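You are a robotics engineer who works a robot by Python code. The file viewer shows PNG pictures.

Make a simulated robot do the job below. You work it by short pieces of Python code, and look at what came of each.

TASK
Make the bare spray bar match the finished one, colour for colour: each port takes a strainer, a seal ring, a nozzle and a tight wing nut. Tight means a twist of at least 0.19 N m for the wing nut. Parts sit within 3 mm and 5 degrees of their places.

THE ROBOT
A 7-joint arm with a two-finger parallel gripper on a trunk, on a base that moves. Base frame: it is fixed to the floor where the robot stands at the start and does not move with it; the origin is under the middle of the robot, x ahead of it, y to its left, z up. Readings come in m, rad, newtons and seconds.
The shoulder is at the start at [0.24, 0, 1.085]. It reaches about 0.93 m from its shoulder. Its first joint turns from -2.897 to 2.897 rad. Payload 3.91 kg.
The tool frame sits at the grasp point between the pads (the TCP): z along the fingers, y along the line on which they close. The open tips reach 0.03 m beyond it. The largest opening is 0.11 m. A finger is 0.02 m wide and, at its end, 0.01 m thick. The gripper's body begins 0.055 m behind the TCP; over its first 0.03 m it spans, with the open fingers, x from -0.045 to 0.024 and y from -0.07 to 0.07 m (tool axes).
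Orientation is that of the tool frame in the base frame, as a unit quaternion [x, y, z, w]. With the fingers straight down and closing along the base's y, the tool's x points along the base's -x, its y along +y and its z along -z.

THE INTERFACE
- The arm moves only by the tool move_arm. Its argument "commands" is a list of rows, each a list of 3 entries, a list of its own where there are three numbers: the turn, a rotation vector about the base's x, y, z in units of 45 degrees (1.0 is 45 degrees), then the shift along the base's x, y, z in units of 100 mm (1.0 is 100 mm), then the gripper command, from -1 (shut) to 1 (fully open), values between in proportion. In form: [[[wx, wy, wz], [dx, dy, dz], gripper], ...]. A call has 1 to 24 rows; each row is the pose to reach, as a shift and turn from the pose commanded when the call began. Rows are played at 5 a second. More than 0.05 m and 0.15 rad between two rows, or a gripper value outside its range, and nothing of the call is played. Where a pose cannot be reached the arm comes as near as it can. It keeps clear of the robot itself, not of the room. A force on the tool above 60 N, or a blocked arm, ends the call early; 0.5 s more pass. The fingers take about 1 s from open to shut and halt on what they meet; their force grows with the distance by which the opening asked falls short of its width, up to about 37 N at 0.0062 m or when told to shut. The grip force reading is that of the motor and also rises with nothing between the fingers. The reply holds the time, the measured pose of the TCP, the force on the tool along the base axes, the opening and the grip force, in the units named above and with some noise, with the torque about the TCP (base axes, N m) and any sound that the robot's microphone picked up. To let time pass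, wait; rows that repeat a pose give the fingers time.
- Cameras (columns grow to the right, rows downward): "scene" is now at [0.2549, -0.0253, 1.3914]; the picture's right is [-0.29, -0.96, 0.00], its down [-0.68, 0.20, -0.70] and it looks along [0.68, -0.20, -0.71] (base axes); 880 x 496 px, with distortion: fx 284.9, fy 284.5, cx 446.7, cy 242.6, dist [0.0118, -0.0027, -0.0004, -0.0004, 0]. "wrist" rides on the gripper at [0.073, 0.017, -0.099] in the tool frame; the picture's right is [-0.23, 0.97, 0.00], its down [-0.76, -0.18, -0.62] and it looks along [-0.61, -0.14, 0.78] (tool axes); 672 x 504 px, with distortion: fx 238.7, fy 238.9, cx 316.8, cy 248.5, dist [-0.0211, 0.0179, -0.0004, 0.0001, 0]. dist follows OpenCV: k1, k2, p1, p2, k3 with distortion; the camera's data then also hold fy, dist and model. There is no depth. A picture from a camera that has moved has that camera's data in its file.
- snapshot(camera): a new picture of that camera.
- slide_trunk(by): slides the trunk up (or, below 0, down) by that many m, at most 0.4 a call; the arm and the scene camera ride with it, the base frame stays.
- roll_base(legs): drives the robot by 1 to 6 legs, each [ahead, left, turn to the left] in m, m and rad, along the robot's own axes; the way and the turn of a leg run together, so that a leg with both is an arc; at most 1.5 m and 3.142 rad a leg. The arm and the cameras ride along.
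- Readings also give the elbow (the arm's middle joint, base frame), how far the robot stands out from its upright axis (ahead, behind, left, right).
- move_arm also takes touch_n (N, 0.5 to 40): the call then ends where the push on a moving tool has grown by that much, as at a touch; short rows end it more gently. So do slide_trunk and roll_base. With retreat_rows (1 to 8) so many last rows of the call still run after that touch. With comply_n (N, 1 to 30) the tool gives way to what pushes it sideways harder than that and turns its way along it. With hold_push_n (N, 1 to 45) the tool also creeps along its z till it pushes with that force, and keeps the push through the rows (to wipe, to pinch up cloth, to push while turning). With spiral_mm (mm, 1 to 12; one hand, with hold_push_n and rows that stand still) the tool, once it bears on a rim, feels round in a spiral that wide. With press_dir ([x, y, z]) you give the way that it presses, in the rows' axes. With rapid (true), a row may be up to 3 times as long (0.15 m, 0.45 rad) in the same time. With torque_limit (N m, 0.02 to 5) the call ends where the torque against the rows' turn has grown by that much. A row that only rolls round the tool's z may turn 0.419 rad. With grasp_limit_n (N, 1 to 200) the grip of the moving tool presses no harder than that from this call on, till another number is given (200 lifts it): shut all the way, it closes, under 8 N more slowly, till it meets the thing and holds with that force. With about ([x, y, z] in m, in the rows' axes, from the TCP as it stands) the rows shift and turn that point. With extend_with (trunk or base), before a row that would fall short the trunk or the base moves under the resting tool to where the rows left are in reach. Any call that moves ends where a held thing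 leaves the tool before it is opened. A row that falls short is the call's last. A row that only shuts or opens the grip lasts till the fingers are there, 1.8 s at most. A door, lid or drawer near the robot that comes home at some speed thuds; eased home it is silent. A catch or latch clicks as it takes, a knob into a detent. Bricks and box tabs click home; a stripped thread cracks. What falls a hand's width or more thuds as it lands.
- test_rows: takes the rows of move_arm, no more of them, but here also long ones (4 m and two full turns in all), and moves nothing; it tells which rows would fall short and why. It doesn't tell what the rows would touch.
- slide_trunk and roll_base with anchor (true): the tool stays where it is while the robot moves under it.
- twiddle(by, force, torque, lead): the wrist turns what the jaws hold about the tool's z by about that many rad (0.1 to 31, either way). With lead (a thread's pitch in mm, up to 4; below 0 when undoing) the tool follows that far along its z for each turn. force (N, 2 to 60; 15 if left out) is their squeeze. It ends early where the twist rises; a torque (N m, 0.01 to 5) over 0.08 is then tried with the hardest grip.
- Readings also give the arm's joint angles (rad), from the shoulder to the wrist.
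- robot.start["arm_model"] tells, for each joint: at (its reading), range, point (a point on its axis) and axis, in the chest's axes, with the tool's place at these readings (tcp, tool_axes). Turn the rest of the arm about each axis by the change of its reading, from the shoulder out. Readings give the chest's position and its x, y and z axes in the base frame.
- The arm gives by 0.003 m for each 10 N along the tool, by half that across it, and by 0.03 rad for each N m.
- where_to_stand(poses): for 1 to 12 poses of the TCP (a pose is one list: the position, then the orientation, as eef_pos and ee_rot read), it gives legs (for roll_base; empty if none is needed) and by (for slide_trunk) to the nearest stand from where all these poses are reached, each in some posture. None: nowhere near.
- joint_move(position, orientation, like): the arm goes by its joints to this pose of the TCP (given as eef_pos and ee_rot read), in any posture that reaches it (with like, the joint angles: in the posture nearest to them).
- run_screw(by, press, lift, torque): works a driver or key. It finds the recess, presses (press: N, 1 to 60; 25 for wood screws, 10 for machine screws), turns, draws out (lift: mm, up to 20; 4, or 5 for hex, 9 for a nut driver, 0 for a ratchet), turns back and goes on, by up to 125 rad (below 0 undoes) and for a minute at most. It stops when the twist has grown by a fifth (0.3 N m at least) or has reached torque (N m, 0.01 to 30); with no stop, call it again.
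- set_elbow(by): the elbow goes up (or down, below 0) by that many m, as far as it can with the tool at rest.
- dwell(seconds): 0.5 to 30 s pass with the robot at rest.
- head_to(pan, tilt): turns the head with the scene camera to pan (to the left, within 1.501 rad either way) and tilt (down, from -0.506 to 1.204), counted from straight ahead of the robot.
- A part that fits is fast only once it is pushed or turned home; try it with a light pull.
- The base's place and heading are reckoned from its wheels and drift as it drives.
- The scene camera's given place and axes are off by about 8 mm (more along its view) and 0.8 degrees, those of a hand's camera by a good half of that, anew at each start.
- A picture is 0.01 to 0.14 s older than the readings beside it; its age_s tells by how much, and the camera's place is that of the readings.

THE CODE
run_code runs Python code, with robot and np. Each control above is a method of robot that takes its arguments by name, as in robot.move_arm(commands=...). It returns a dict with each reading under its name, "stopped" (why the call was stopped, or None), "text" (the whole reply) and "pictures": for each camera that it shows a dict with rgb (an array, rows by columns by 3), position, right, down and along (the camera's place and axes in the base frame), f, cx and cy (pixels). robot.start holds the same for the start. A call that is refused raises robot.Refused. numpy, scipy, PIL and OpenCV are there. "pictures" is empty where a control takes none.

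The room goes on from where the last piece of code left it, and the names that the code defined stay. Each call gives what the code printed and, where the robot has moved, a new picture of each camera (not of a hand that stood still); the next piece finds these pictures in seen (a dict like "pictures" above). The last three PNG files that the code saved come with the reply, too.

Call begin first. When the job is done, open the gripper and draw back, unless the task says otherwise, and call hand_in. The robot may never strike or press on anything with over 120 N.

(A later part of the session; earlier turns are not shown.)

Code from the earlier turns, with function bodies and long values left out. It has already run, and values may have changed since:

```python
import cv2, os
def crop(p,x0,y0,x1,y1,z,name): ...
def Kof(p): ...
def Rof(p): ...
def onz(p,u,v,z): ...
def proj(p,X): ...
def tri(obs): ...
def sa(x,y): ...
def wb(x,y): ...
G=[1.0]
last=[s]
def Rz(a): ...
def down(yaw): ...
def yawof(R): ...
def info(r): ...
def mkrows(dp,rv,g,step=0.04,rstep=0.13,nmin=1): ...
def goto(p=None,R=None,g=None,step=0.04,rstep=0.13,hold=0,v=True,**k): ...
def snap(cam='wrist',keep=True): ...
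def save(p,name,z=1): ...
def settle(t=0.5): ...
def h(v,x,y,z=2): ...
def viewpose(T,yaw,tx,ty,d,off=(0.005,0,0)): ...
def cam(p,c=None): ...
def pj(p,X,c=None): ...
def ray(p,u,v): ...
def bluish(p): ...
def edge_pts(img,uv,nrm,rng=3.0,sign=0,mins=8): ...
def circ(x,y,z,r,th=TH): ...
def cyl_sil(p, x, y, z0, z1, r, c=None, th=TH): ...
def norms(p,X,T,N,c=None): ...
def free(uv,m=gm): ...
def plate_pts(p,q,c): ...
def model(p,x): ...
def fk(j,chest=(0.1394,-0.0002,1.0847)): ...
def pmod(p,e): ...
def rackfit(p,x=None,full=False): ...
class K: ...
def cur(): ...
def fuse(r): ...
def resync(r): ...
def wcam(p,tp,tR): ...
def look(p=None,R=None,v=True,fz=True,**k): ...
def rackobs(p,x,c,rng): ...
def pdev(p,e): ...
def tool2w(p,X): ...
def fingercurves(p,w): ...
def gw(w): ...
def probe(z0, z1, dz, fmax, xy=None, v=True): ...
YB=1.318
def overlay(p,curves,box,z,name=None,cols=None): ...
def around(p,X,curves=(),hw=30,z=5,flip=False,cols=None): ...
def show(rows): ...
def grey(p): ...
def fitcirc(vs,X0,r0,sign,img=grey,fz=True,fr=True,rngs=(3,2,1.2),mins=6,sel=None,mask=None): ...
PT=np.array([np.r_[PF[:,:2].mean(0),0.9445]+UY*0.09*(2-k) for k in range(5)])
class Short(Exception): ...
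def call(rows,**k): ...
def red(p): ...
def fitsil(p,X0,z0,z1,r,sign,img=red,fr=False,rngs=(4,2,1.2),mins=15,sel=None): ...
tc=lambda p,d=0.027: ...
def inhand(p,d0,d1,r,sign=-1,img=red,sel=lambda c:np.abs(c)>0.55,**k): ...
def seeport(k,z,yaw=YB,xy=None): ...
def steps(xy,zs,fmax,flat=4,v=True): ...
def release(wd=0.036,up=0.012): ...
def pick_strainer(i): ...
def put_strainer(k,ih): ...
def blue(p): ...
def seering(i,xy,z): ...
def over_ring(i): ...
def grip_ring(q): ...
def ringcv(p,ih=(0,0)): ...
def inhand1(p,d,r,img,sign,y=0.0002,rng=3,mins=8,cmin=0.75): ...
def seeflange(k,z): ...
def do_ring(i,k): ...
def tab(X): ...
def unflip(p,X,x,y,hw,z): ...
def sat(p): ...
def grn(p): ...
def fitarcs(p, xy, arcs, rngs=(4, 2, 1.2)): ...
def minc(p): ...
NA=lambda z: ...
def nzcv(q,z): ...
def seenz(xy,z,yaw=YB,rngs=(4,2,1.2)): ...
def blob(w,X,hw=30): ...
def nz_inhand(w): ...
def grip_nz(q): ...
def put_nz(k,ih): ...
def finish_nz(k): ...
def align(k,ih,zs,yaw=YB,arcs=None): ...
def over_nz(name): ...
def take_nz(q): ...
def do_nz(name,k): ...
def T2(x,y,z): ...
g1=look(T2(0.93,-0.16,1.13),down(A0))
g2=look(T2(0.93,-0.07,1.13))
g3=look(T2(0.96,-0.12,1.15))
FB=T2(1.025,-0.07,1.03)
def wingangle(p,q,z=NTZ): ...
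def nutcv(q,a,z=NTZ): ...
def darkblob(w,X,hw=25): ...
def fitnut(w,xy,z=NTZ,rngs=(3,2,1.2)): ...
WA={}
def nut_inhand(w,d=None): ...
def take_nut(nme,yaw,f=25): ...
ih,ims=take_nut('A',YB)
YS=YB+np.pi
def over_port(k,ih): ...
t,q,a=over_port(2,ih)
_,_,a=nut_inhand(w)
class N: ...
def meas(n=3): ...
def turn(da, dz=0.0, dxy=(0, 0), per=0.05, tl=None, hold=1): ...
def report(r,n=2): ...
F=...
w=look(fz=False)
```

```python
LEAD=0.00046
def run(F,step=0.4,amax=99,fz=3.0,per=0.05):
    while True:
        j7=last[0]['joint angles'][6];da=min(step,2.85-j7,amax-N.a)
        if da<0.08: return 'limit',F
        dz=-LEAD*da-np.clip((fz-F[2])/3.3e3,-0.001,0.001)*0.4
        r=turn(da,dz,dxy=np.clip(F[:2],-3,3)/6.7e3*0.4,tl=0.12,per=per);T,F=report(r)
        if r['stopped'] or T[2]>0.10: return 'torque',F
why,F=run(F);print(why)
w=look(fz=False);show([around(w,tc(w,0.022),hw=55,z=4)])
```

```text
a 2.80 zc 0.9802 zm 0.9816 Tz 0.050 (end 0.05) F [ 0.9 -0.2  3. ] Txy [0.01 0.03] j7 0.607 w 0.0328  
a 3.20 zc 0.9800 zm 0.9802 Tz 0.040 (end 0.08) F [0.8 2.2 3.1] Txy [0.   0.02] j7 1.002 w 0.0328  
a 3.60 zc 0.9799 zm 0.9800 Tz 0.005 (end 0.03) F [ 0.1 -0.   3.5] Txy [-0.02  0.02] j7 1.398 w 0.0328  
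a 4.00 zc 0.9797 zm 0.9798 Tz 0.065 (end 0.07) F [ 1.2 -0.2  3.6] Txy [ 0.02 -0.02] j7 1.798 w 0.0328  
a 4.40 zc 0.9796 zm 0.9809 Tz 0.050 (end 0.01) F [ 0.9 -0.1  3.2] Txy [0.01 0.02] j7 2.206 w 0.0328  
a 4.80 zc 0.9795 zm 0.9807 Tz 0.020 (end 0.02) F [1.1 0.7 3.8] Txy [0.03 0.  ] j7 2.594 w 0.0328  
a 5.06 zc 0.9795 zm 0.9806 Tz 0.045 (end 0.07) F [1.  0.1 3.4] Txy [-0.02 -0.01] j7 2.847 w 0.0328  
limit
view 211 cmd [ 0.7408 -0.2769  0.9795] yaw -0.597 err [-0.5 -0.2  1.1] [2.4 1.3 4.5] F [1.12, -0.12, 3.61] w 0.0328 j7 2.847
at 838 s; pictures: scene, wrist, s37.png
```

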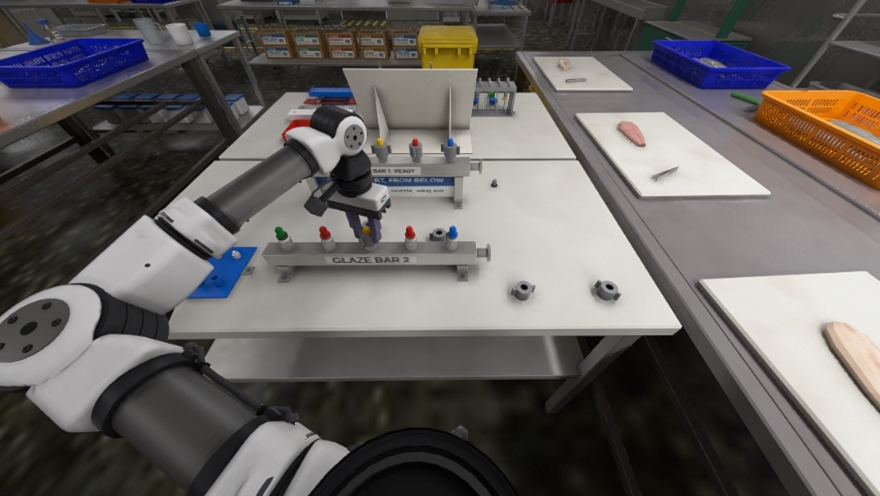

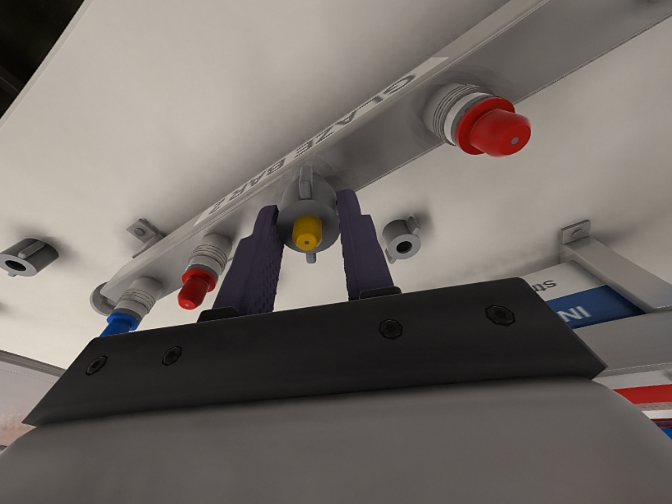

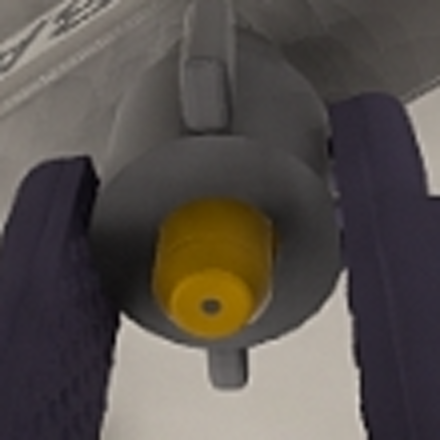

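```python
LEAD=0.0004
N.off=WA['A']-YB   # wing direction relative to the tool's yaw
def regrip(f=25,amax=9):
    p0,R=cur();c=p0+R.apply(N.ih*[1,1,0]);j7=last[0]['joint angles'][6];y0=yawof(R)
    goto([p0[0],p0[1],p0[2]+0.001],v=False);goto(g=gw(0.066),hold=4,v=False)
    back=min(j7+2.8,amax)
    wrap=lambda a:(a+np.pi/2)%np.pi-np.pi/2
    while abs(wrap(N.off-back))>0.5: back-=0.02
    n=int(np.ceil(back/0.3));rows=[[[0,0,float(back*i/n/(np.pi/4))],list(map(float,(c-p0)*i/n*10*[1,1,0])),float(G[0])] for i in range(1,n+1)]
    r=call(rows+[rows[-1]],torque_limit=0.3);assert not r['stopped'],r['text']
    N.off=wrap(N.off-back);N.ih=np.zeros(3)
    w=look(fz=True,v=False);a=around(w,tc(w,0.022),hw=55,z=4)
    r=goto(g=-1,hold=7,grasp_limit_n=f,v=False);assert 0.030<r['width']<0.036,r['width']
    print('regrip: back %.2f off %.2f'%(back,N.off));T,F=report(r);return F,a
F,a=regrip()
why,F=run(F,fz=2.0);print(why)
w=look(fz=False);show([a,around(w,tc(w,0.022),hw=55,z=4)])
```

```text
regrip: back 3.57 off -0.49
a 5.06 zc 0.9805 zm 0.9812 Tz 0.015 (end 0.03) F [-0.   0.4  0.1] Txy [-0.   -0.01] j7 -0.663 w 0.0327  
a 5.46 zc 0.9801 zm 0.9810 Tz 0.030 (end 0.03) F [0.5 0.2 2.6] Txy [0.01 0.02] j7 -0.272 w 0.0327  
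a 5.86 zc 0.9800 zm 0.9808 Tz 0.025 (end 0.03) F [ 0.1 -0.2  2.5] Txy [-0.02  0.  ] j7 0.113 w 0.0327  
a 6.26 zc 0.9799 zm 0.9795 Tz 0.005 (end 0.06) F [-0.3 -0.1  0.2] Txy [-0.02 -0.  ] j7 0.506 w 0.0327  
a 6.66 zc 0.9795 zm 0.9793 Tz 0.015 (end 0.09) F [-0.1 -0.8 -0.1] Txy [-0.03  0.01] j7 0.901 w 0.0327  
a 7.06 zc 0.9791 zm 0.9791 Tz 0.035 (end 0.05) F [-3.1  0.   2.3] Txy [-0.02  0.  ] j7 1.299 w 0.0327  
a 7.46 zc 0.9790 zm 0.9789 Tz 0.035 (end 0.06) F [ 0.3 -0.4  3.1] Txy [0.01 0.04] j7 1.693 w 0.0327  
a 7.86 zc 0.9790 zm 0.9787 Tz 0.015 (end 0.05) F [-3.6  1.2  1.8] Txy [-0.1  -0.04] j7 2.091 w 0.0327  
a 8.26 zc 0.9788 zm 0.9782 Tz 0.030 (end 0.05) F [-3.   0.9  2.3] Txy [-0.08  0.02] j7 2.494 w 0.0327  
a 8.61 zc 0.9787 zm 0.9781 Tz 0.050 (end 0.04) F [0.8 0.1 2.7] Txy [-0.02  0.02] j7 2.836 w 0.0326  
limit
view 213 cmd [ 0.7399 -0.2765  0.9787] yaw -0.586 err [-0.7  0.4 -0.6] [-1.4  2.5  4.2] F [0.39, 0.33, 2.77] w 0.0326 j7 2.836
at 874 s; pictures: scene, wrist, s38.png
```

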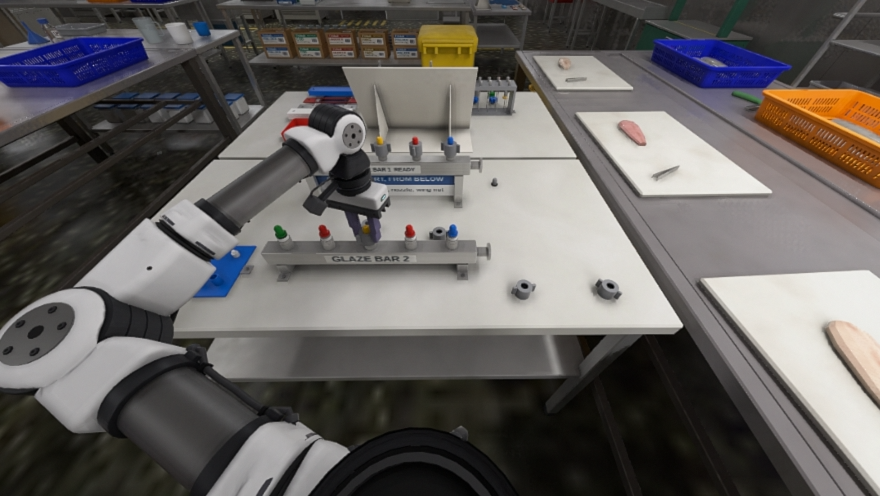

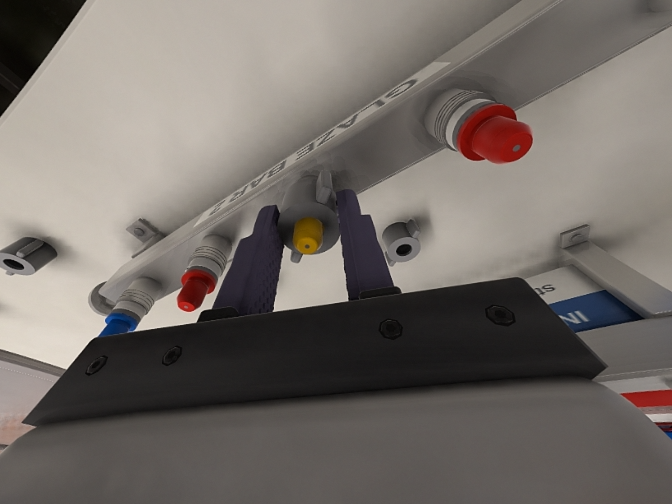

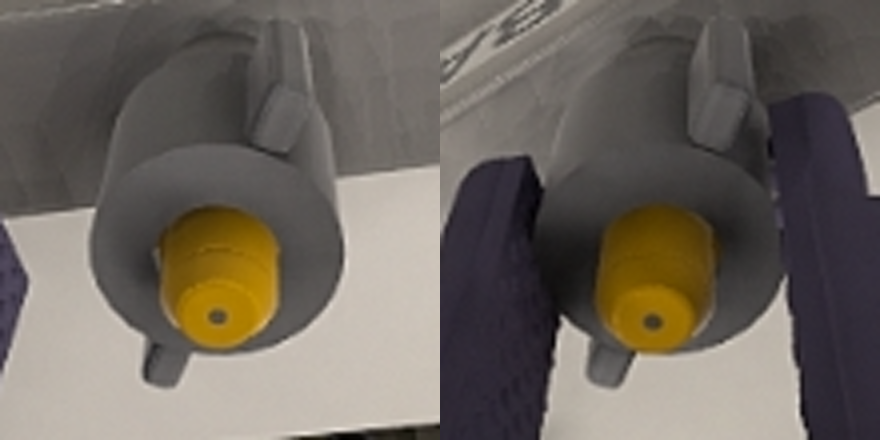

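```python
F,a=regrip()
why,F=run(F,fz=2.0);print(why)
w=look(fz=False);show([a,around(w,tc(w,0.022),hw=55,z=4)])
```

```text
regrip: back 5.64 off 0.16
a 8.61 zc 0.9797 zm 0.9784 Tz -0.005 (end 0.01) F [ 0.  -0.1 -0.1] Txy [-0.   -0.02] j7 -2.737 w 0.0333  
a 9.01 zc 0.9793 zm 0.9782 Tz 0.065 (end 0.04) F [0.2 3.  0. ] Txy [-0.02  0.  ] j7 -2.347 w 0.0333  
a 9.41 zc 0.9789 zm 0.9788 Tz 0.030 (end 0.04) F [ 0.4  0.1 -0.2] Txy [0.   0.01] j7 -1.958 w 0.0333  
a 9.81 zc 0.9784 zm 0.9786 Tz 0.010 (end 0.05) F [ 0.7 -0.5  0. ] Txy [0.02 0.05] j7 -1.569 w 0.0333  
a 10.21 zc 0.9780 zm 0.9784 Tz 0.015 (end 0.00) F [ 3.7 -0.7  2.7] Txy [0.06 0.03] j7 -1.175 w 0.0333  
a 10.61 zc 0.9779 zm 0.9783 Tz 0.035 (end 0.05) F [ 0.4 -0.3  2.9] Txy [-0.01  0.02] j7 -0.78 w 0.0333  
a 11.01 zc 0.9779 zm 0.9782 Tz 0.060 (end 0.01) F [ 0.3 -0.2  2.5] Txy [-0.04  0.02] j7 -0.386 w 0.0333  
a 11.41 zc 0.9778 zm 0.9780 Tz 0.010 (end 0.00) F [ 0.7 -0.3 -0. ] Txy [0.   0.02] j7 0.012 w 0.0333  
a 11.81 zc 0.9774 zm 0.9778 Tz 0.055 (end 0.04) F [-0.5 -2.6  2.6] Txy [0.   0.02] j7 0.405 w 0.0333  
a 12.21 zc 0.9773 zm 0.9775 Tz 0.175 (end 0.16) F [-0.  -0.3  3.1] Txy [0.   0.03] j7 0.81 w 0.0333  
torque
view 215 cmd [ 0.7402 -0.2766  0.9773] yaw 1.450 err [-0.7 -0.9  0.2] [-4.3 -1.2  2.3] F [0.06, -0.26, 2.84] w 0.0333 j7 0.81
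at 912 s; pictures: scene, wrist, s39.png
```

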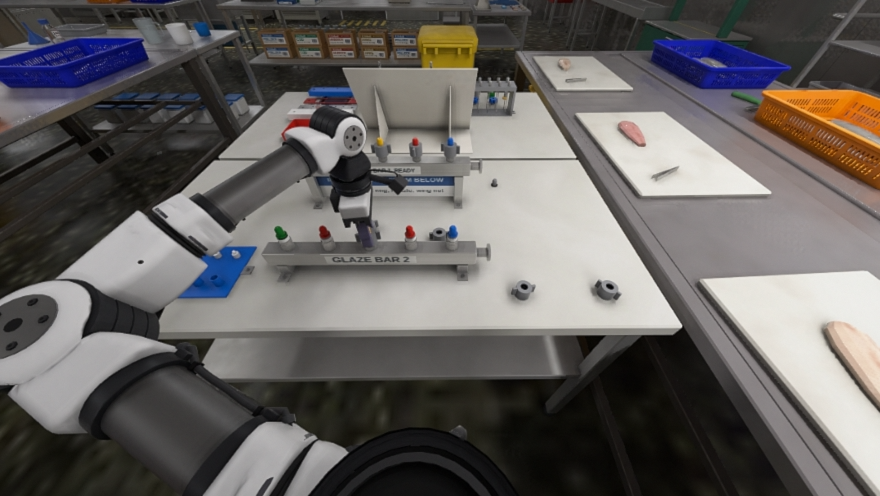

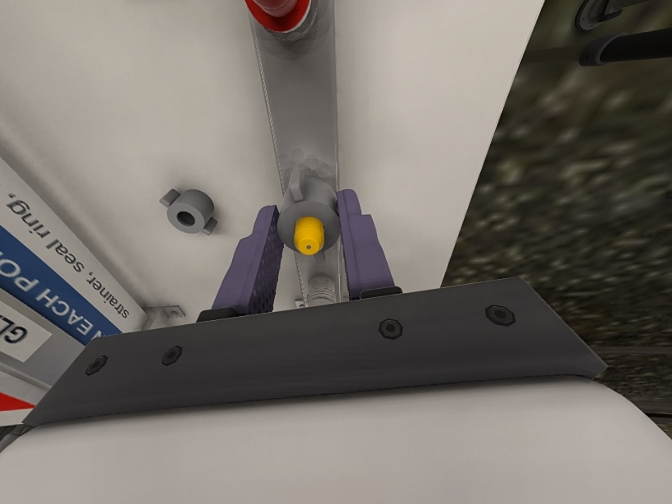

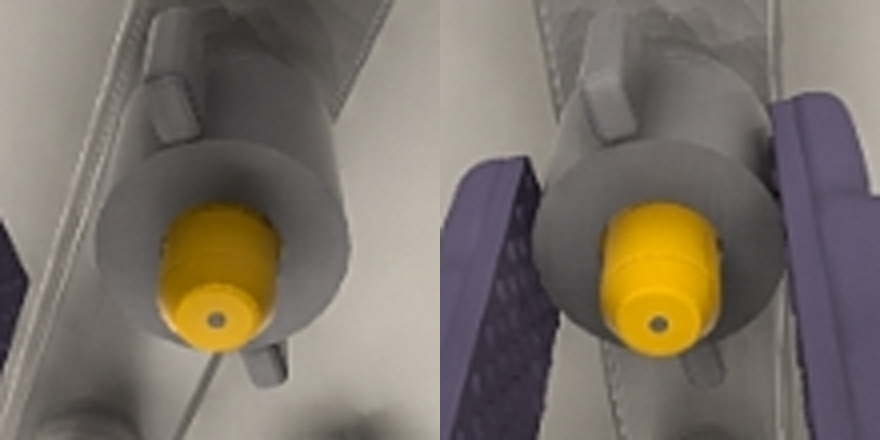

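```python
def tighten(target=0.27,step=0.04,nmax=14):
    T,F=report(last[0],5)
    for i in range(nmax):
        if T[2]>=target: return True
        if last[0]['joint angles'][6]>2.93: return False
        r=turn(step,-LEAD*step,per=0.02,tl=0.15);T,F=report(r,5)
    return T[2]>=target
print(tighten())
w=look(fz=False);show([around(w,tc(w,0.022),hw=55,z=4)])
```

```text
a 12.21 zc 0.9773 zm 0.9775 Tz 0.154 (end 0.16) F [ 0.1 -0.4  3. ] Txy [0.   0.04] j7 0.812 w 0.0333  
a 12.25 zc 0.9773 zm 0.9775 Tz 0.184 (end 0.19) F [ 0.2 -0.4  3. ] Txy [-0.    0.03] j7 0.848 w 0.0333  
a 12.29 zc 0.9773 zm 0.9775 Tz 0.202 (end 0.21) F [ 0.1 -0.5  2.9] Txy [-0.01  0.04] j7 0.888 w 0.0333  
a 12.33 zc 0.9773 zm 0.9775 Tz 0.194 (end 0.20) F [ 0.4 -0.6  2.9] Txy [-0.    0.12] j7 0.927 w 0.0333  
a 12.37 zc 0.9772 zm 0.9774 Tz 0.216 (end 0.26) F [ 0.7 -0.4  3. ] Txy [0.02 0.13] j7 0.967 w 0.0332  
a 12.41 zc 0.9772 zm 0.9773 Tz 0.214 (end 0.25) F [ 0.6 -0.5  3. ] Txy [0.02 0.09] j7 1.005 w 0.0332  
a 12.45 zc 0.9772 zm 0.9767 Tz 0.236 (end 0.23) F [ 0.2  0.  -0. ] Txy [0.01 0.  ] j7 1.042 w 0.0333  
a 12.49 zc 0.9772 zm 0.9767 Tz 0.228 (end 0.24) F [0.1 0.2 0. ] Txy [-0.02 -0.  ] j7 1.086 w 0.0332  
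a 12.53 zc 0.9772 zm 0.9767 Tz 0.164 (end 0.18) F [ 0. -0.  0.] Txy [ 0.02 -0.01] j7 1.126 w 0.0328  
a 12.57 zc 0.9772 zm 0.9767 Tz 0.100 (end 0.14) F [-0.3  0.5 -0.2] Txy [ 0.02 -0.01] j7 1.169 w 0.0323  
a 12.61 zc 0.9771 zm 0.9767 Tz 0.110 (end 0.12) F [0.1 0.1 0.2] Txy [ 0.01 -0.01] j7 1.206 w 0.032  
a 12.65 zc 0.9771 zm 0.9767 Tz 0.016 (end 0.07) F [-0.1  0.1  0.1] Txy [0.01 0.01] j7 1.248 w 0.0317  
a 12.69 zc 0.9771 zm 0.9767 Tz 0.028 (end 0.08) F [ 0.2  0.  -0. ] Txy [ 0.   -0.03] j7 1.288 w 0.0311  
a 12.72 zc 0.9767 zm 0.9767 Tz -0.212 (end -0.23) F [0.3 0.5 0.2] Txy [0.   0.01] j7 1.312 w 0.031 stopped in row 3: the torque grew by the amount asked; the commanded pose is now the measured one 
a 12.73 zc 0.9767 zm 0.9767 Tz -0.192 (end -0.21) F [0.1 0.3 0.2] Txy [0. 0.] j7 1.325 w 0.031 stopped in row 3: the torque grew by the amount asked; the commanded pose is now the measured one 
False
view 216 cmd [ 0.7415 -0.2761  0.9767] yaw 0.935 err [0. 0. 0.] [0. 0. 0.] F [0.19, -0.07, 0.17] w 0.031 j7 1.325
at 964 s; pictures: scene, wrist, s40.png
```

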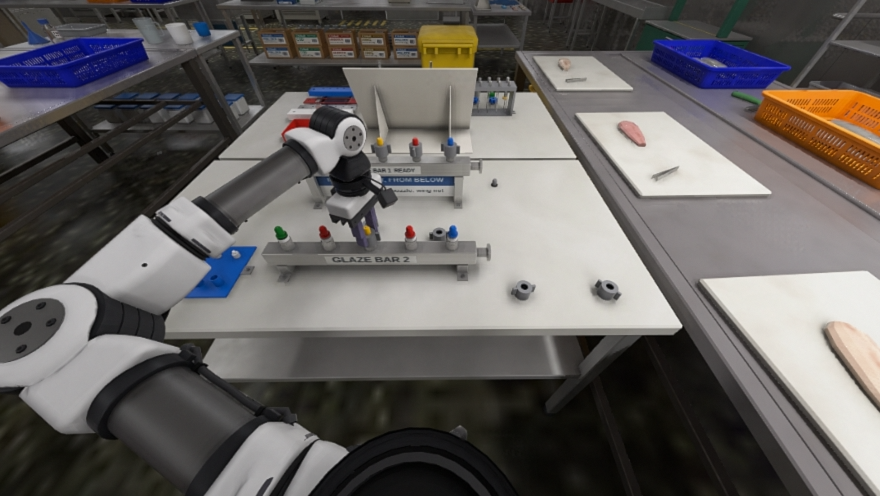

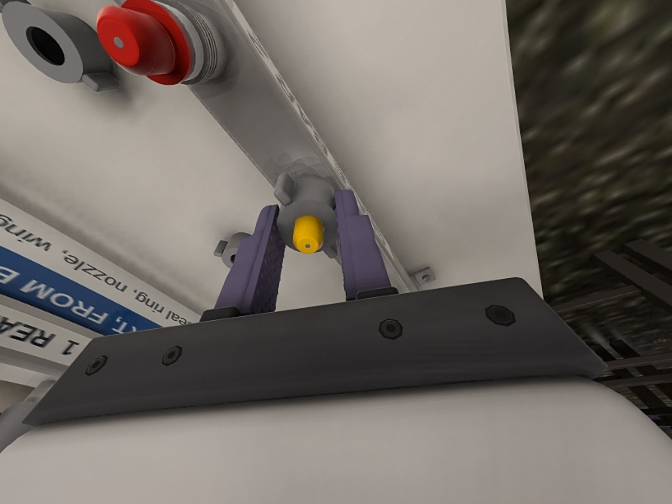

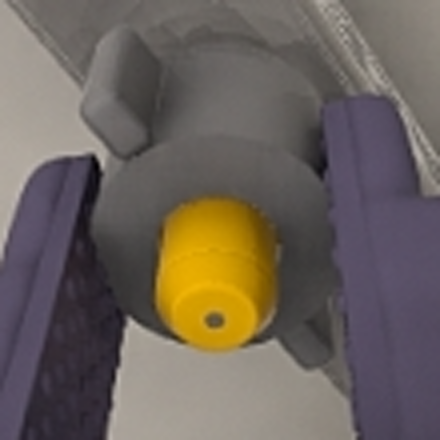

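```python
goto(g=gw(0.066),hold=5)
w=look([K.p[0],K.p[1],1.03],step=0.01);w=look([PT[2,0],PT[2,1],1.04],down(YB))
def wingcv(q,a,z):
    u=np.array([np.cos(a),np.sin(a),0]);v=np.array([-u[1],u[0],0]);t=np.linspace(.017,.026,5)[:,None];c=np.r_[q[:2],z-0.002]
    return [c+s1*t*u+s2*0.0025*v for s1 in(-1,1) for s2 in(-1,1)]+[circ(*q[:2],z,0.017)]
print('if not slipped after 12.21:',1.450+0.16,' if fully followed:',0.935+0.16)
show([around(w,np.r_[PT[2,:2],0.96],wingcv(PT[2],a,0.964),hw=45,z=5) for a in(1.61,1.5,1.4)])
```

```text
t=965.8 pos [ 0.7415 -0.2761  0.9767] yaw 0.944 F [-0.5, -0.7, 0.7] T [0.0, 0.01, 0.01] w 0.0662 ff 0.1 stop None
view 217 cmd [ 0.7405 -0.2762  1.0304] yaw 0.942 err [-0.6 -0.   0.2] [-0.4 -0.2  1.8] F [0.27, 0.06, 0.11] w 0.0662 j7 1.342
view 218 cmd [ 0.7402 -0.2768  1.0403] yaw 1.318 err [0.2 0.6 0.4] [-1.6  0.2 -0.6] F [-0.07, -0.32, -0.03] w 0.0662 j7 0.977
if not slipped after 12.21: 1.6099999999999999  if fully followed: 1.095
at 969 s; pictures: scene, wrist, s41.png
```

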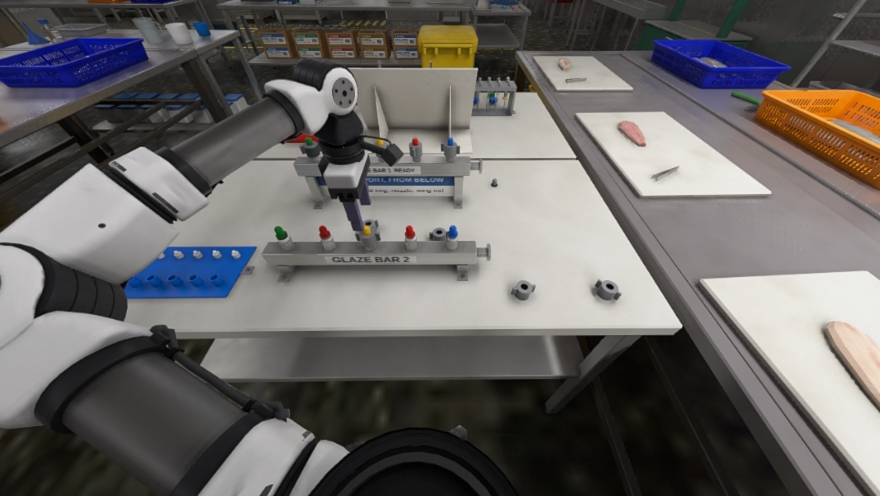

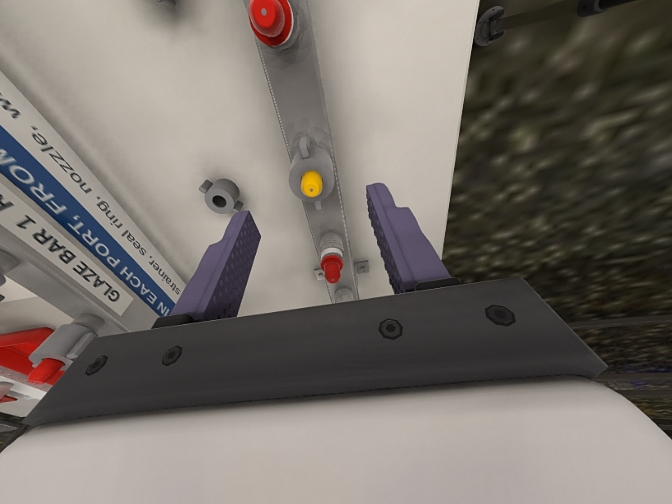

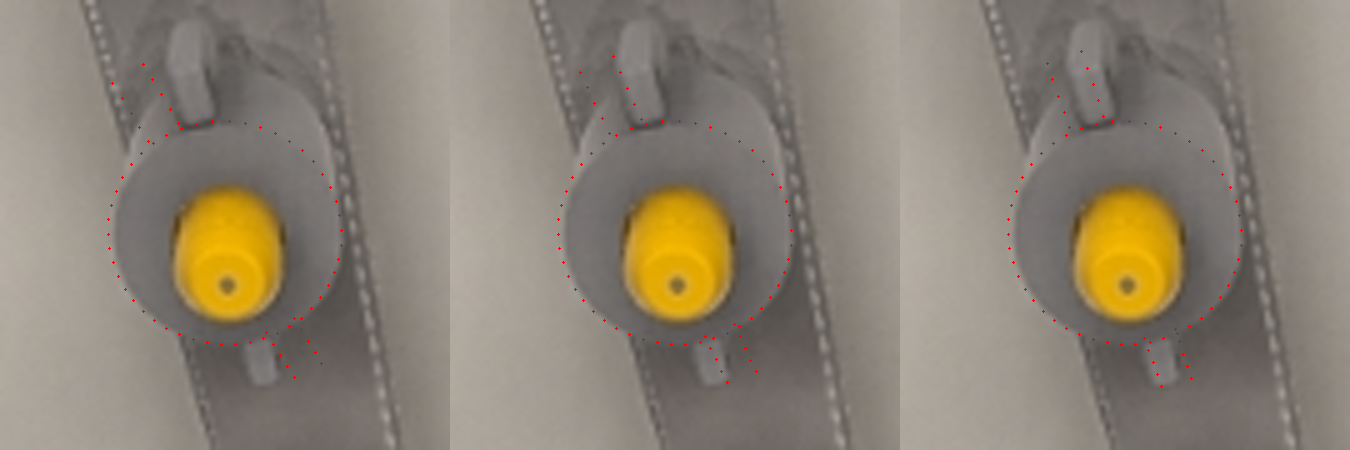

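```python
def seat_grip(k,yaw,zt=0.978,f=40):
    # open fingers round the nut on port k, centred by the nozzle's tip and the nut's rim
    c=N.c
    goto([c[0],c[1],1.04],down(yaw),g=gw(0.066),v=False)
    _,F,hit=steps(c,[1.01,0.995,0.985,zt],2.0,v=False);assert not hit,F
    r=goto(g=-1,hold=7,grasp_limit_n=f,v=False);assert 0.029<r['width']<0.036,r['width']
    N.ih=np.zeros(3);return report(r,4)
N.c=np.array([0.7402,-0.2766]);N.a=12.49
T,F=seat_grip(2,1.72);w1=look(fz=False)
def tighten(target=0.27,step=0.04,nmax=12):
    T,F,_,_=meas(5);best=T[2]
    for i in range(nmax):
        if T[2]>=target: return True
        if last[0]['joint angles'][6]>2.93: return False
        if T[2]<best-0.05 and best>0.12: print('twist fell');return False
        st=step if T[2]>0.12 else step/2
        r=turn(st,-LEAD*st,per=0.02,tl=0.3);T,F=report(r,5);best=max(best,T[2])
    return T[2]>=target
print(tighten());w2=look(fz=False);show([around(w,tc(w,0.022),hw=55,z=4) for w in(w1,w2)])
```

```text
a 12.49 zc 0.9780 zm 0.9784 Tz 0.007 (end -0.04) F [1.3 0.3 0.2] Txy [ 0.   -0.02] j7 0.565 w 0.0309  
view 219 cmd [ 0.7402 -0.2766  0.978 ] yaw 1.720 err [0.3 0.  0.4] [-0.   0.   0.9] F [1.55, 0.21, 0.2] w 0.0309 j7 0.565
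a 12.51 zc 0.9780 zm 0.9784 Tz 0.292 (end 0.28) F [-0.2 -0.  -0.3] Txy [ 0.01 -0.  ] j7 0.574 w 0.0309  
True
view 220 cmd [ 0.7402 -0.2766  0.978 ] yaw 1.700 err [0.3 0.  0.4] [-1.3 -1.5 10.9] F [-0.25, -0.27, 0.3] w 0.0309 j7 0.574
at 988 s; pictures: scene, wrist, s42.png
```

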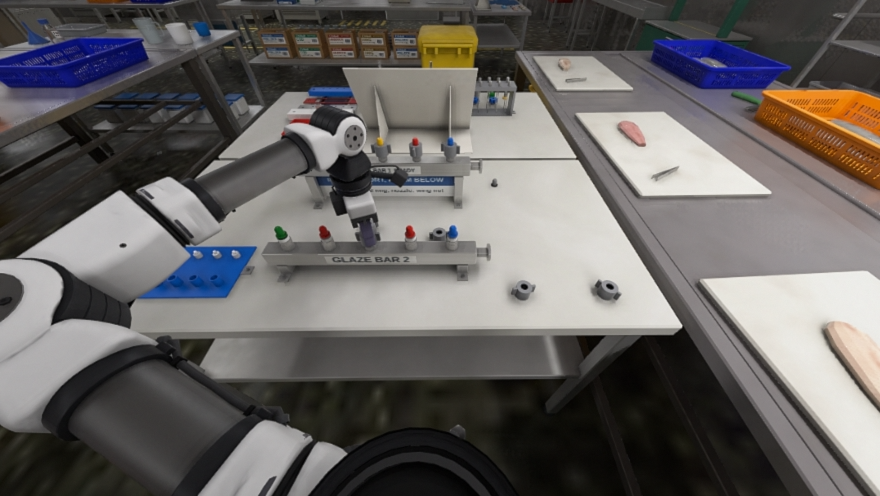

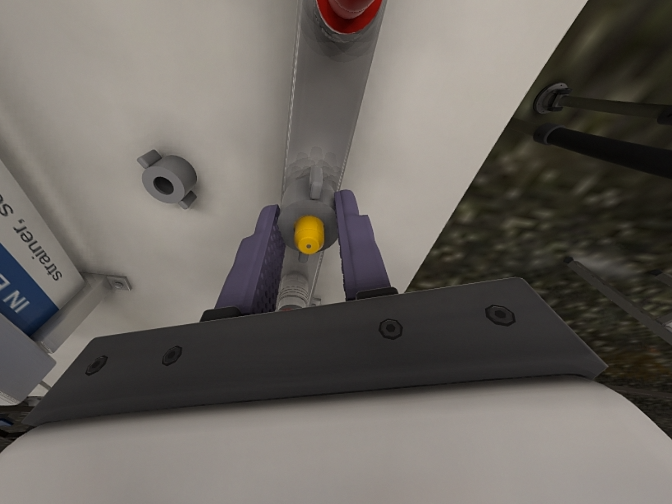

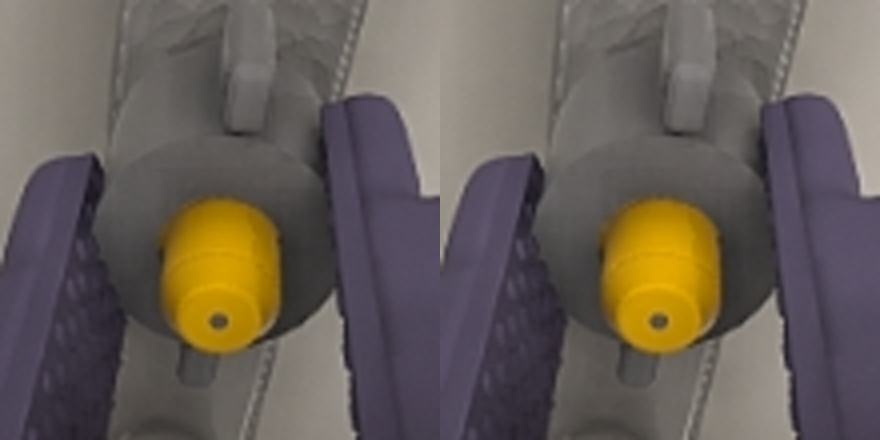

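```python
def leave(k):
    goto(g=gw(0.066),hold=5,v=False);goto([K.p[0],K.p[1],1.0],step=0.008,v=False);goto([K.p[0],K.p[1],1.045],v=False)
    y=(yawof(K.R)+1.2)%(2*np.pi)-1.2
    if abs(y-YB)>2.5: goto(None,down((y+YB)/2),v=False)
    w=look([PT[k,0],PT[k,1],1.04],down(YB),v=False);return around(w,np.r_[PT[k,:2],0.96],hw=45,z=5)
im3=leave(2)
print('finished yellow tip',[ (tab(X),X[2],e) for X,e in[tri([unflip(g1,FB,219,76,45,4),unflip(g2,FB,565-360,77,45,4),unflip(g3,FB,935-720,70,45,4)])]])
yaw=WA['E']-0.393
ih,ims=take_nut('E',yaw,f=30);N.off=0.393
def over_port(k,ih):
    goto([PT[k,0],PT[k,1],1.08],down(YB),v=False);j7=last[0]['joint angles'][6];ys=YB+min(j7+2.75,3.9)
    goto([PT[k,0],PT[k,1],1.08],down((YB+ys)/2),v=False);goto([PT[k,0],PT[k,1],1.08],down(ys),v=False)
    t,q,w=align(k,ih,[1.06,1.045,1.034],ys);print(' flange',(q-PT[k,:2])*1e3,'j7',w['j'][6])
    return t,q,around(w,PT[k]+[0,0,.008],[circ(*q,0.9447,0.0108)],hw=55,z=4)
t,q,a=over_port(4,ih);show([cv2.resize(im3,(440,440))]+ims+[a])
```

```text
finished yellow tip [(array([ 1.048 , -0.0828]), np.float64(1.0419075254065677), [0.0008200629133848497, 0.0005866951677808704, 0.0003486325321115627])]
 nut 0.98 [ 0.7892 -0.4437] [-0.31  0.77] 0.13 48
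 nut 0.94 [ 0.7892 -0.444 ] [-0.08 -0.19] 0.13 48
 nut 0.915 [ 0.7893 -0.4442] [ 0.1  -0.23] 0.11 48
t=1010.8 pos [ 0.7899 -0.4428  0.8895] yaw 1.019 F [-0.6, -0.3, -0.1] T [-0.02, 0.02, -0.02] w 0.031 ff 29.2 stop None
 inhand [0.0007 0.     0.014 ] 0.09 48 r 0.008213765740562866
view 226 cmd [ 0.7893 -0.444   0.94  ] yaw 1.020 err [-0.1  0.7 -0.3] [ 1.3  0.7 -0.5] F [-0.06, 0.22, 0.07] w 0.031 j7 1.066
 inhand [0.0006 0.     0.014 ] 0.26 36 r 0.008189815622982259
 align z 1.06 [0.42 0.06] 0.12 18 w 0.031
 align z 1.045 [0.21 0.23] 0.08 18 w 0.031
 align z 1.034 [ 0.02 -0.28] 0.07 18 w 0.031
 flange [0.4636 0.0205] j7 -2.763
at 1026 s; pictures: scene, wrist, s43.png
```

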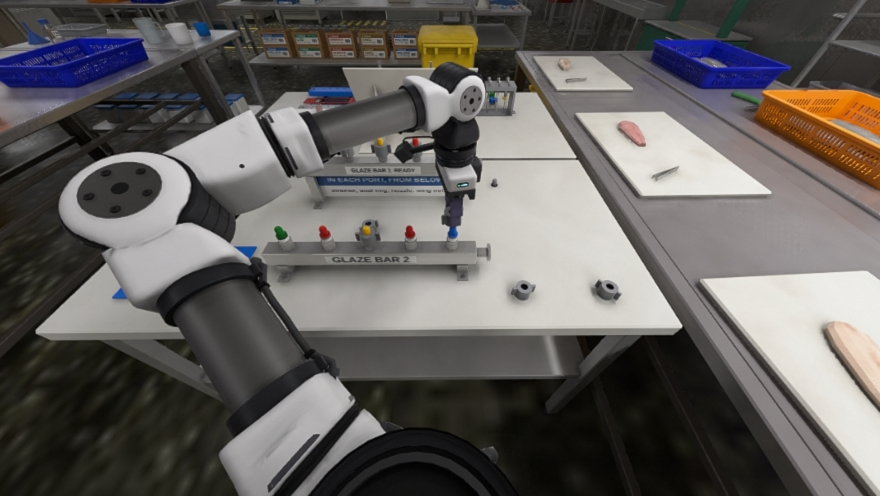

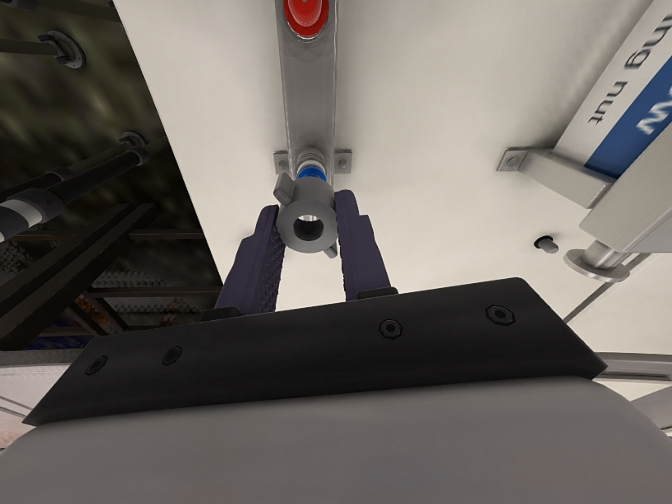

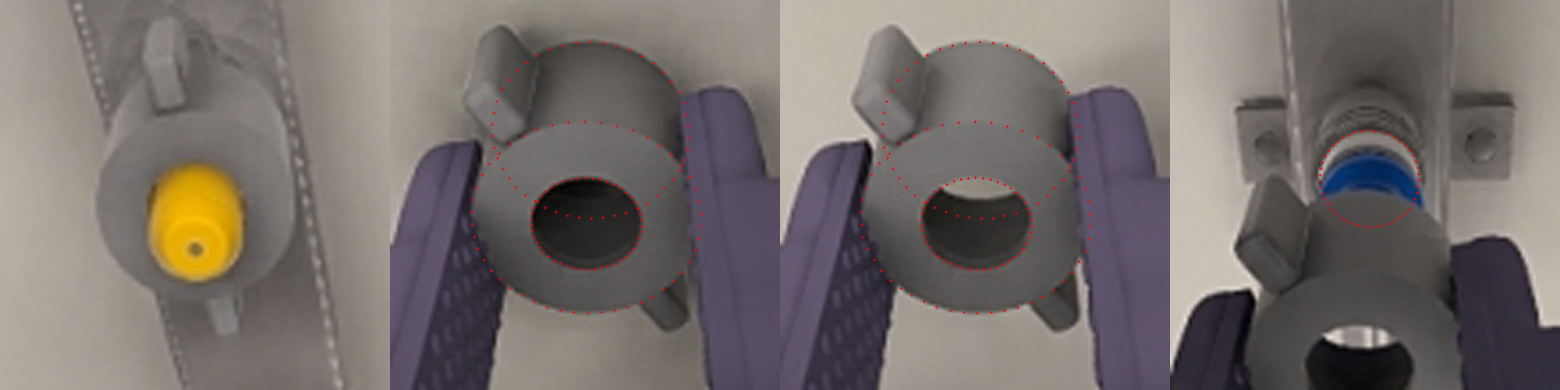

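```python
wrap=lambda a:(a+np.pi/2)%np.pi-np.pi/2
def regrip(f=40):
    p0,R=cur();c=p0+R.apply(N.ih*[1,1,0]);j7=last[0]['joint angles'][6]
    goto([p0[0],p0[1],p0[2]+0.0007],v=False);goto(g=gw(0.066),hold=4,v=False)
    back=max(b for b in[N.off-o+np.pi*m for o in(-0.393,0.393) for m in(0,1,2)] if b<=j7+2.85)
    n=int(np.ceil(back/0.3));rows=[[[0,0,float(back*i/n/(np.pi/4))],list(map(float,(c-p0)*i/n*10*[1,1,0])),float(G[0])] for i in range(1,n+1)]
    r=call(rows+[rows[-1]],torque_limit=0.3);assert not r['stopped'],r['text']
    N.off=wrap(N.off-back);N.ih=np.zeros(3)
    w=look(fz=True,v=False);a=around(w,tc(w,0.022),hw=55,z=3)
    r=goto(g=-1,hold=7,grasp_limit_n=f,v=False);assert 0.029<r['width']<0.036,r['width']
    print('regrip: back %.2f off %.2f'%(back,N.off));T,F=report(r);return F,a
def run(F,fz):
    while True:
        j7=last[0]['joint angles'][6];step=0.35 if (N.a<0.6 or N.a>10.4) else 0.8;da=min(step,2.8-j7)
        if da<0.1: return 'limit',F
        if N.a>15: return 'long',F
        dz=-LEAD*da-np.clip((fz-F[2])/3.3e3,-0.001,0.001)*0.35
        r=turn(da,dz,dxy=np.clip(F[:2],-3,3)/6.7e3*0.4,tl=0.12,per=0.05 if step<0.5 else 0.08);T,F=report(r)
        if r['stopped'] or T[2]>0.10: return 'torque',F
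def lower(t):
    z,F,hit=steps(t,[1.02,1.008,1.002,0.998,0.994,0.990,0.987,0.985,0.984,0.983,0.982,0.981,0.980],2.0,flat=3,v=False);print('contact',z,F,hit)
    w=look(fz=False,v=False);a=around(w,tc(w,0.022),hw=55,z=3)
    if not(hit and z<0.9835 and F[2]>2): show([a]);raise Exception('nut not on thread')
    return F,a
def screw(t,ih):
    F,a=lower(t);ims=[a];N.ih=ih.copy();N.a=0;N.log=[]
    why,F=run(F,3.5)
    while why=='limit':
        if N.a>4: assert K.p[2]<0.9812,'not sinking'
        F,a=regrip();ims.append(a);why,F=run(F,1.5)
    print(why);w=look(fz=False,v=False);ims.append(around(w,tc(w,0.022),hw=55,z=3));return why,ims
why,ims=screw(t,ih);show(ims)
```

```text
contact 0.981 [-0.02 -0.26  2.47] True
a 0.35 zc 0.9808 zm 0.9829 Tz 0.045 (end 0.04) F [-2.1  1.4  3.1] Txy [ 0.02 -0.02] j7 -2.443 w 0.031  
a 0.70 zc 0.9806 zm 0.9824 Tz 0.055 (end 0.05) F [-2.8  1.4  2.8] Txy [ 0.   -0.02] j7 -2.11 w 0.031  
a 1.50 zc 0.9802 zm 0.9813 Tz 0.035 (end 0.08) F [-2.9  1.2  5.1] Txy [0.02 0.01] j7 -1.319 w 0.031  
a 2.30 zc 0.9800 zm 0.9808 Tz 0.040 (end 0.03) F [-1.9  3.   2.7] Txy [-0.07 -0.02] j7 -0.525 w 0.031  
a 3.10 zc 0.9796 zm 0.9806 Tz 0.055 (end 0.06) F [0.9 2.  3. ] Txy [-0.02  0.03] j7 0.269 w 0.031  
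a 3.90 zc 0.9793 zm 0.9798 Tz 0.045 (end 0.06) F [1.9 1.9 5.4] Txy [-0.    0.06] j7 1.077 w 0.031  
a 4.70 zc 0.9791 zm 0.9800 Tz 0.025 (end 0.06) F [1.3 2.2 3. ] Txy [ 0.06 -0.01] j7 1.873 w 0.031  
a 5.50 zc 0.9788 zm 0.9804 Tz 0.050 (end 0.00) F [0.9 0.4 2.7] Txy [ 0.01 -0.02] j7 2.67 w 0.031  
a 5.63 zc 0.9786 zm 0.9804 Tz 0.040 (end 0.02) F [0.8 0.6 3. ] Txy [ 0.02 -0.02] j7 2.798 w 0.031  
regrip: back 3.93 off -0.39
a 5.63 zc 0.9793 zm 0.9787 Tz -0.015 (end 0.00) F [ 0.  1. -0.] Txy [0.02 0.  ] j7 -1.065 w 0.0307  
a 6.43 zc 0.9788 zm 0.9783 Tz -0.010 (end 0.05) F [-0.1 -0.3 -0.1] Txy [0.04 0.  ] j7 -0.297 w 0.0307  
a 7.23 zc 0.9783 zm 0.9789 Tz 0.040 (end 0.02) F [-0.2  0.2  2.6] Txy [0.02 0.05] j7 0.483 w 0.0307  
a 8.03 zc 0.9781 zm 0.9785 Tz 0.035 (end 0.05) F [-3.2  0.9 -0.1] Txy [-0.02 -0.06] j7 1.278 w 0.0307  
a 8.83 zc 0.9776 zm 0.9785 Tz 0.015 (end 0.03) F [-3.   1.3 -0.1] Txy [0.01 0.  ] j7 2.068 w 0.0307  
a 9.56 zc 0.9771 zm 0.9782 Tz 0.035 (end 0.06) F [0.4 0.4 2.8] Txy [0.   0.03] j7 2.803 w 0.0307  
regrip: back 5.50 off 0.39
a 9.56 zc 0.9778 zm 0.9785 Tz 0.000 (end 0.04) F [ 0.5 -0.1  0.1] Txy [-0.02 -0.02] j7 -2.618 w 0.0307  
a 10.36 zc 0.9774 zm 0.9781 Tz 0.000 (end 0.05) F [-0.2  0.2  0. ] Txy [-0.02 -0.  ] j7 -1.85 w 0.0307  
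a 11.16 zc 0.9769 zm 0.9777 Tz 0.000 (end 0.06) F [0.  0.3 0.2] Txy [0.03 0.02] j7 -1.072 w 0.0307  
a 11.51 zc 0.9766 zm 0.9776 Tz 0.000 (end 0.00) F [0.1 0.2 2.5] Txy [ 0. -0.] j7 -0.726 w 0.0307  
a 11.86 zc 0.9766 zm 0.9774 Tz -0.015 (end 0.01) F [0.1 0.3 0. ] Txy [0. 0.] j7 -0.382 w 0.0307  
a 12.20 zc 0.9772 zm 0.9772 Tz 0.040 (end 0.01) F [ 0.1 -0.3  0.2] Txy [-0.02  0.02] j7 -0.044 w 0.0307 stopped in row 8: the torque grew by the amount asked; the commanded pose is now the measured one 
torque
at 1118 s; pictures: scene, wrist, s44.png
```

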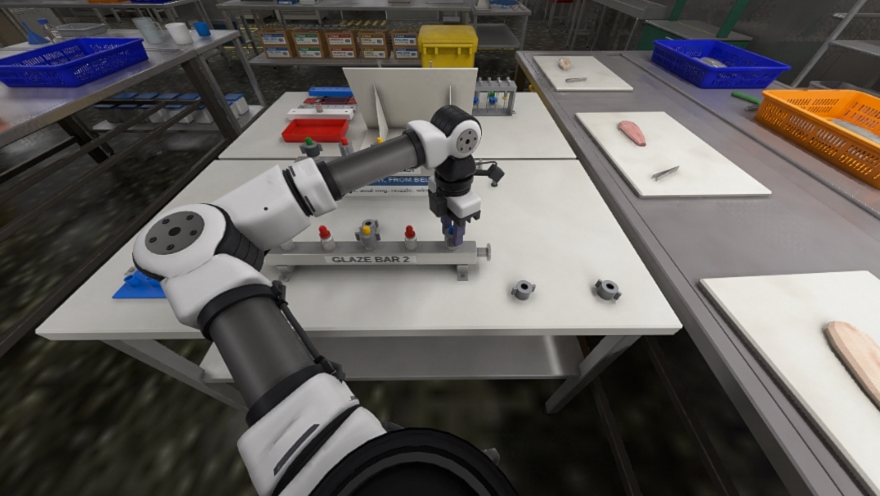

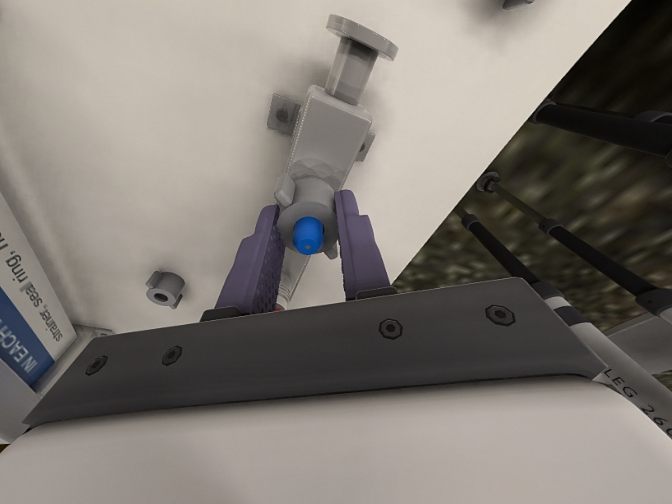

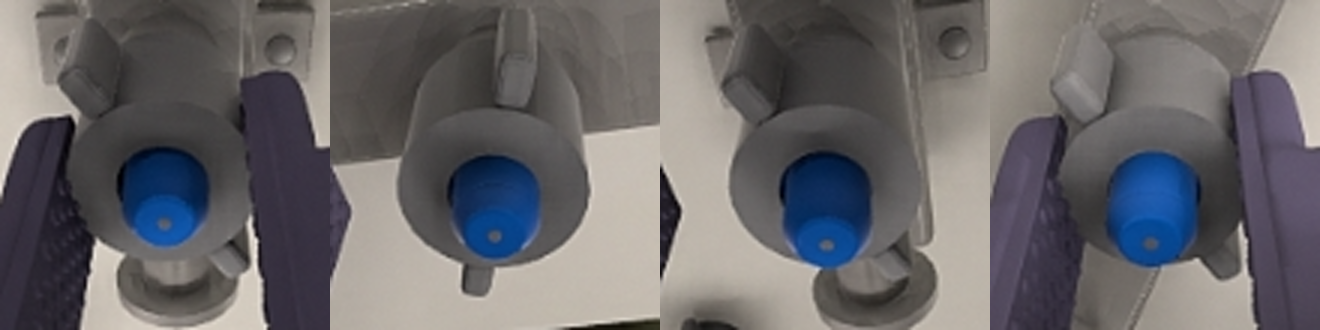

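```python
def tighten(target=0.26,step=0.05,nmax=16):
    T,F,_,_=meas(3);best=T[2]
    for i in range(nmax):
        if T[2]>=target: break
        if last[0]['joint angles'][6]>2.93: return False
        if T[2]<best-0.06 and best>0.12: print('twist fell');return False
        st=0.02 if i==0 else (step if T[2]<0.22 else 0.035)
        r=turn(st,-LEAD*st,per=0.02,tl=0.35);T,F=report(r,5);best=max(best,T[2])
    print('final twist',meas(8)[0][2]);return T[2]>=target
print(tighten());w=look(fz=False);show([around(w,tc(w,0.022),hw=55,z=4)])
```

```text
a 12.22 zc 0.9772 zm 0.9772 Tz 0.136 (end 0.16) F [ 0.  -0.3  0.2] Txy [ 0.02 -0.  ] j7 -0.03 w 0.0307  
a 12.27 zc 0.9772 zm 0.9772 Tz 0.190 (end 0.20) F [-0.1 -0.3  0.1] Txy [-0.02  0.01] j7 0.023 w 0.0307  
a 12.32 zc 0.9772 zm 0.9772 Tz 0.196 (end 0.23) F [-0.3 -0.1  0.1] Txy [-0.01 -0.  ] j7 0.068 w 0.0307  
a 12.37 zc 0.9771 zm 0.9772 Tz 0.272 (end 0.30) F [-0.1 -0.1  0. ] Txy [-0.01  0.01] j7 0.115 w 0.0307  
final twist 0.235
True
view 234 cmd [ 0.694  -0.4501  0.9771] yaw 1.719 err [0.  0.  0.1] [-0.1  0.1 10.3] F [0.06, -0.23, 0.15] w 0.0307 j7 0.117
at 1137 s; pictures: scene, wrist, s45.png
```

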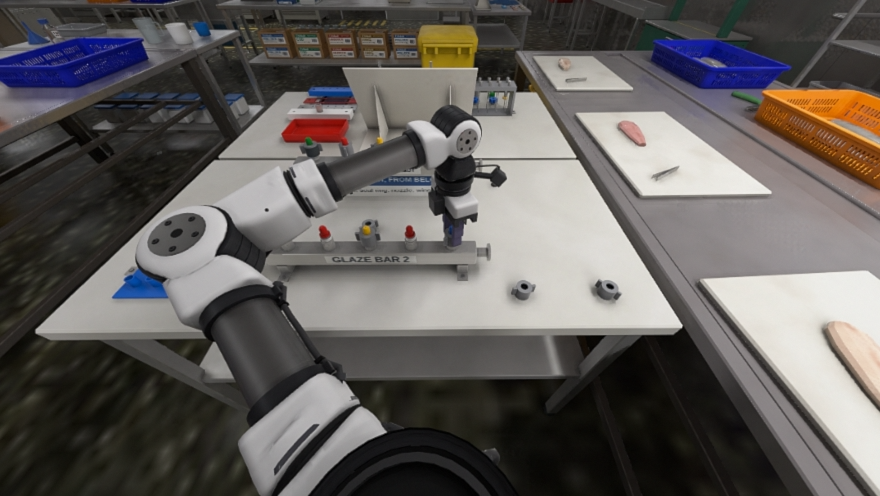

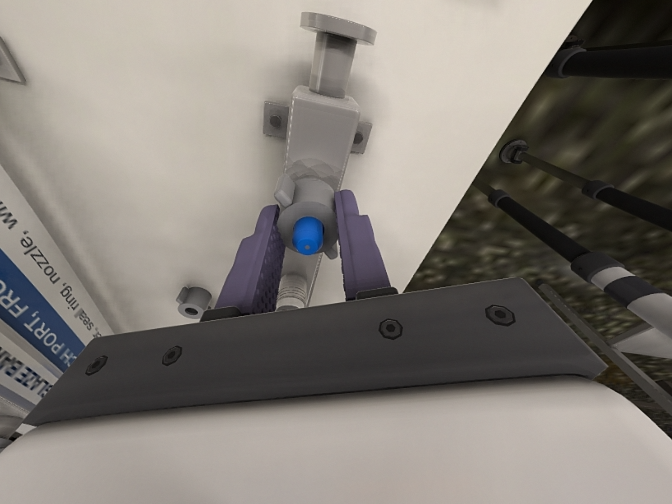

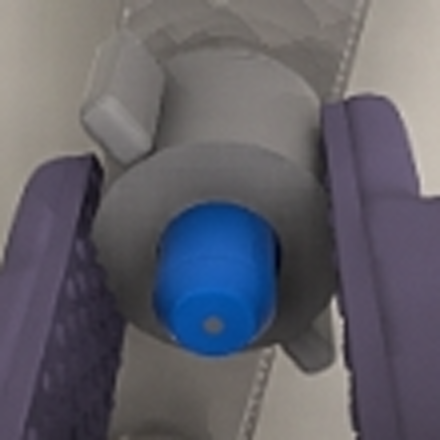

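```python
report(turn(0.05,-LEAD*0.05,per=0.02,tl=0.35),10)
im=leave(4)
yaw=WA['D']-0.393
ih,ims=take_nut('D',yaw,f=30);N.off=0.393
t,q,a=over_port(0,ih);show([cv2.resize(im,(440,440))]+ims+[a])
```

```text
a 12.42 zc 0.9771 zm 0.9772 Tz 0.248 (end 0.30) F [-0.4 -0.2  0.1] Txy [ 0.   -0.01] j7 0.162 w 0.0307  
 nut 0.98 [ 0.8673 -0.273 ] [-1.36 -0.58] 0.13 48
 nut 0.94 [ 0.8671 -0.2727] [-0.54  0.18] 0.16 48
 nut 0.915 [ 0.8673 -0.2727] [0.15 0.05] 0.15 48
t=1166.6 pos [ 0.8658 -0.2741  0.8897] yaw 1.559 F [0.2, 0.5, -0.6] T [-0.02, 0.01, -0.02] w 0.0308 ff 29.2 stop None
 inhand [-0.0011 -0.      0.014 ] 0.17 48 r 0.008200436251390568
view 240 cmd [ 0.8673 -0.2728  0.9401] yaw 1.560 err [-0.2 -0.2  0.3] [ 0.   0.  -0.5] F [-0.13, 0.06, -0.14] w 0.0308 j7 0.965
 inhand [-0.0011 -0.0001  0.014 ] 0.45 40 r 0.008084820495732139
 align z 1.06 [0.6  1.19] 0.15 19 w 0.0308
 align z 1.045 [-0.04  0.11] 0.11 18 w 0.0308
 align z 1.034 [-0.14  0.26] 0.11 18 w 0.0308
 flange [0.3775 1.1528] j7 -2.409
at 1183 s; pictures: scene, wrist, s46.png
```

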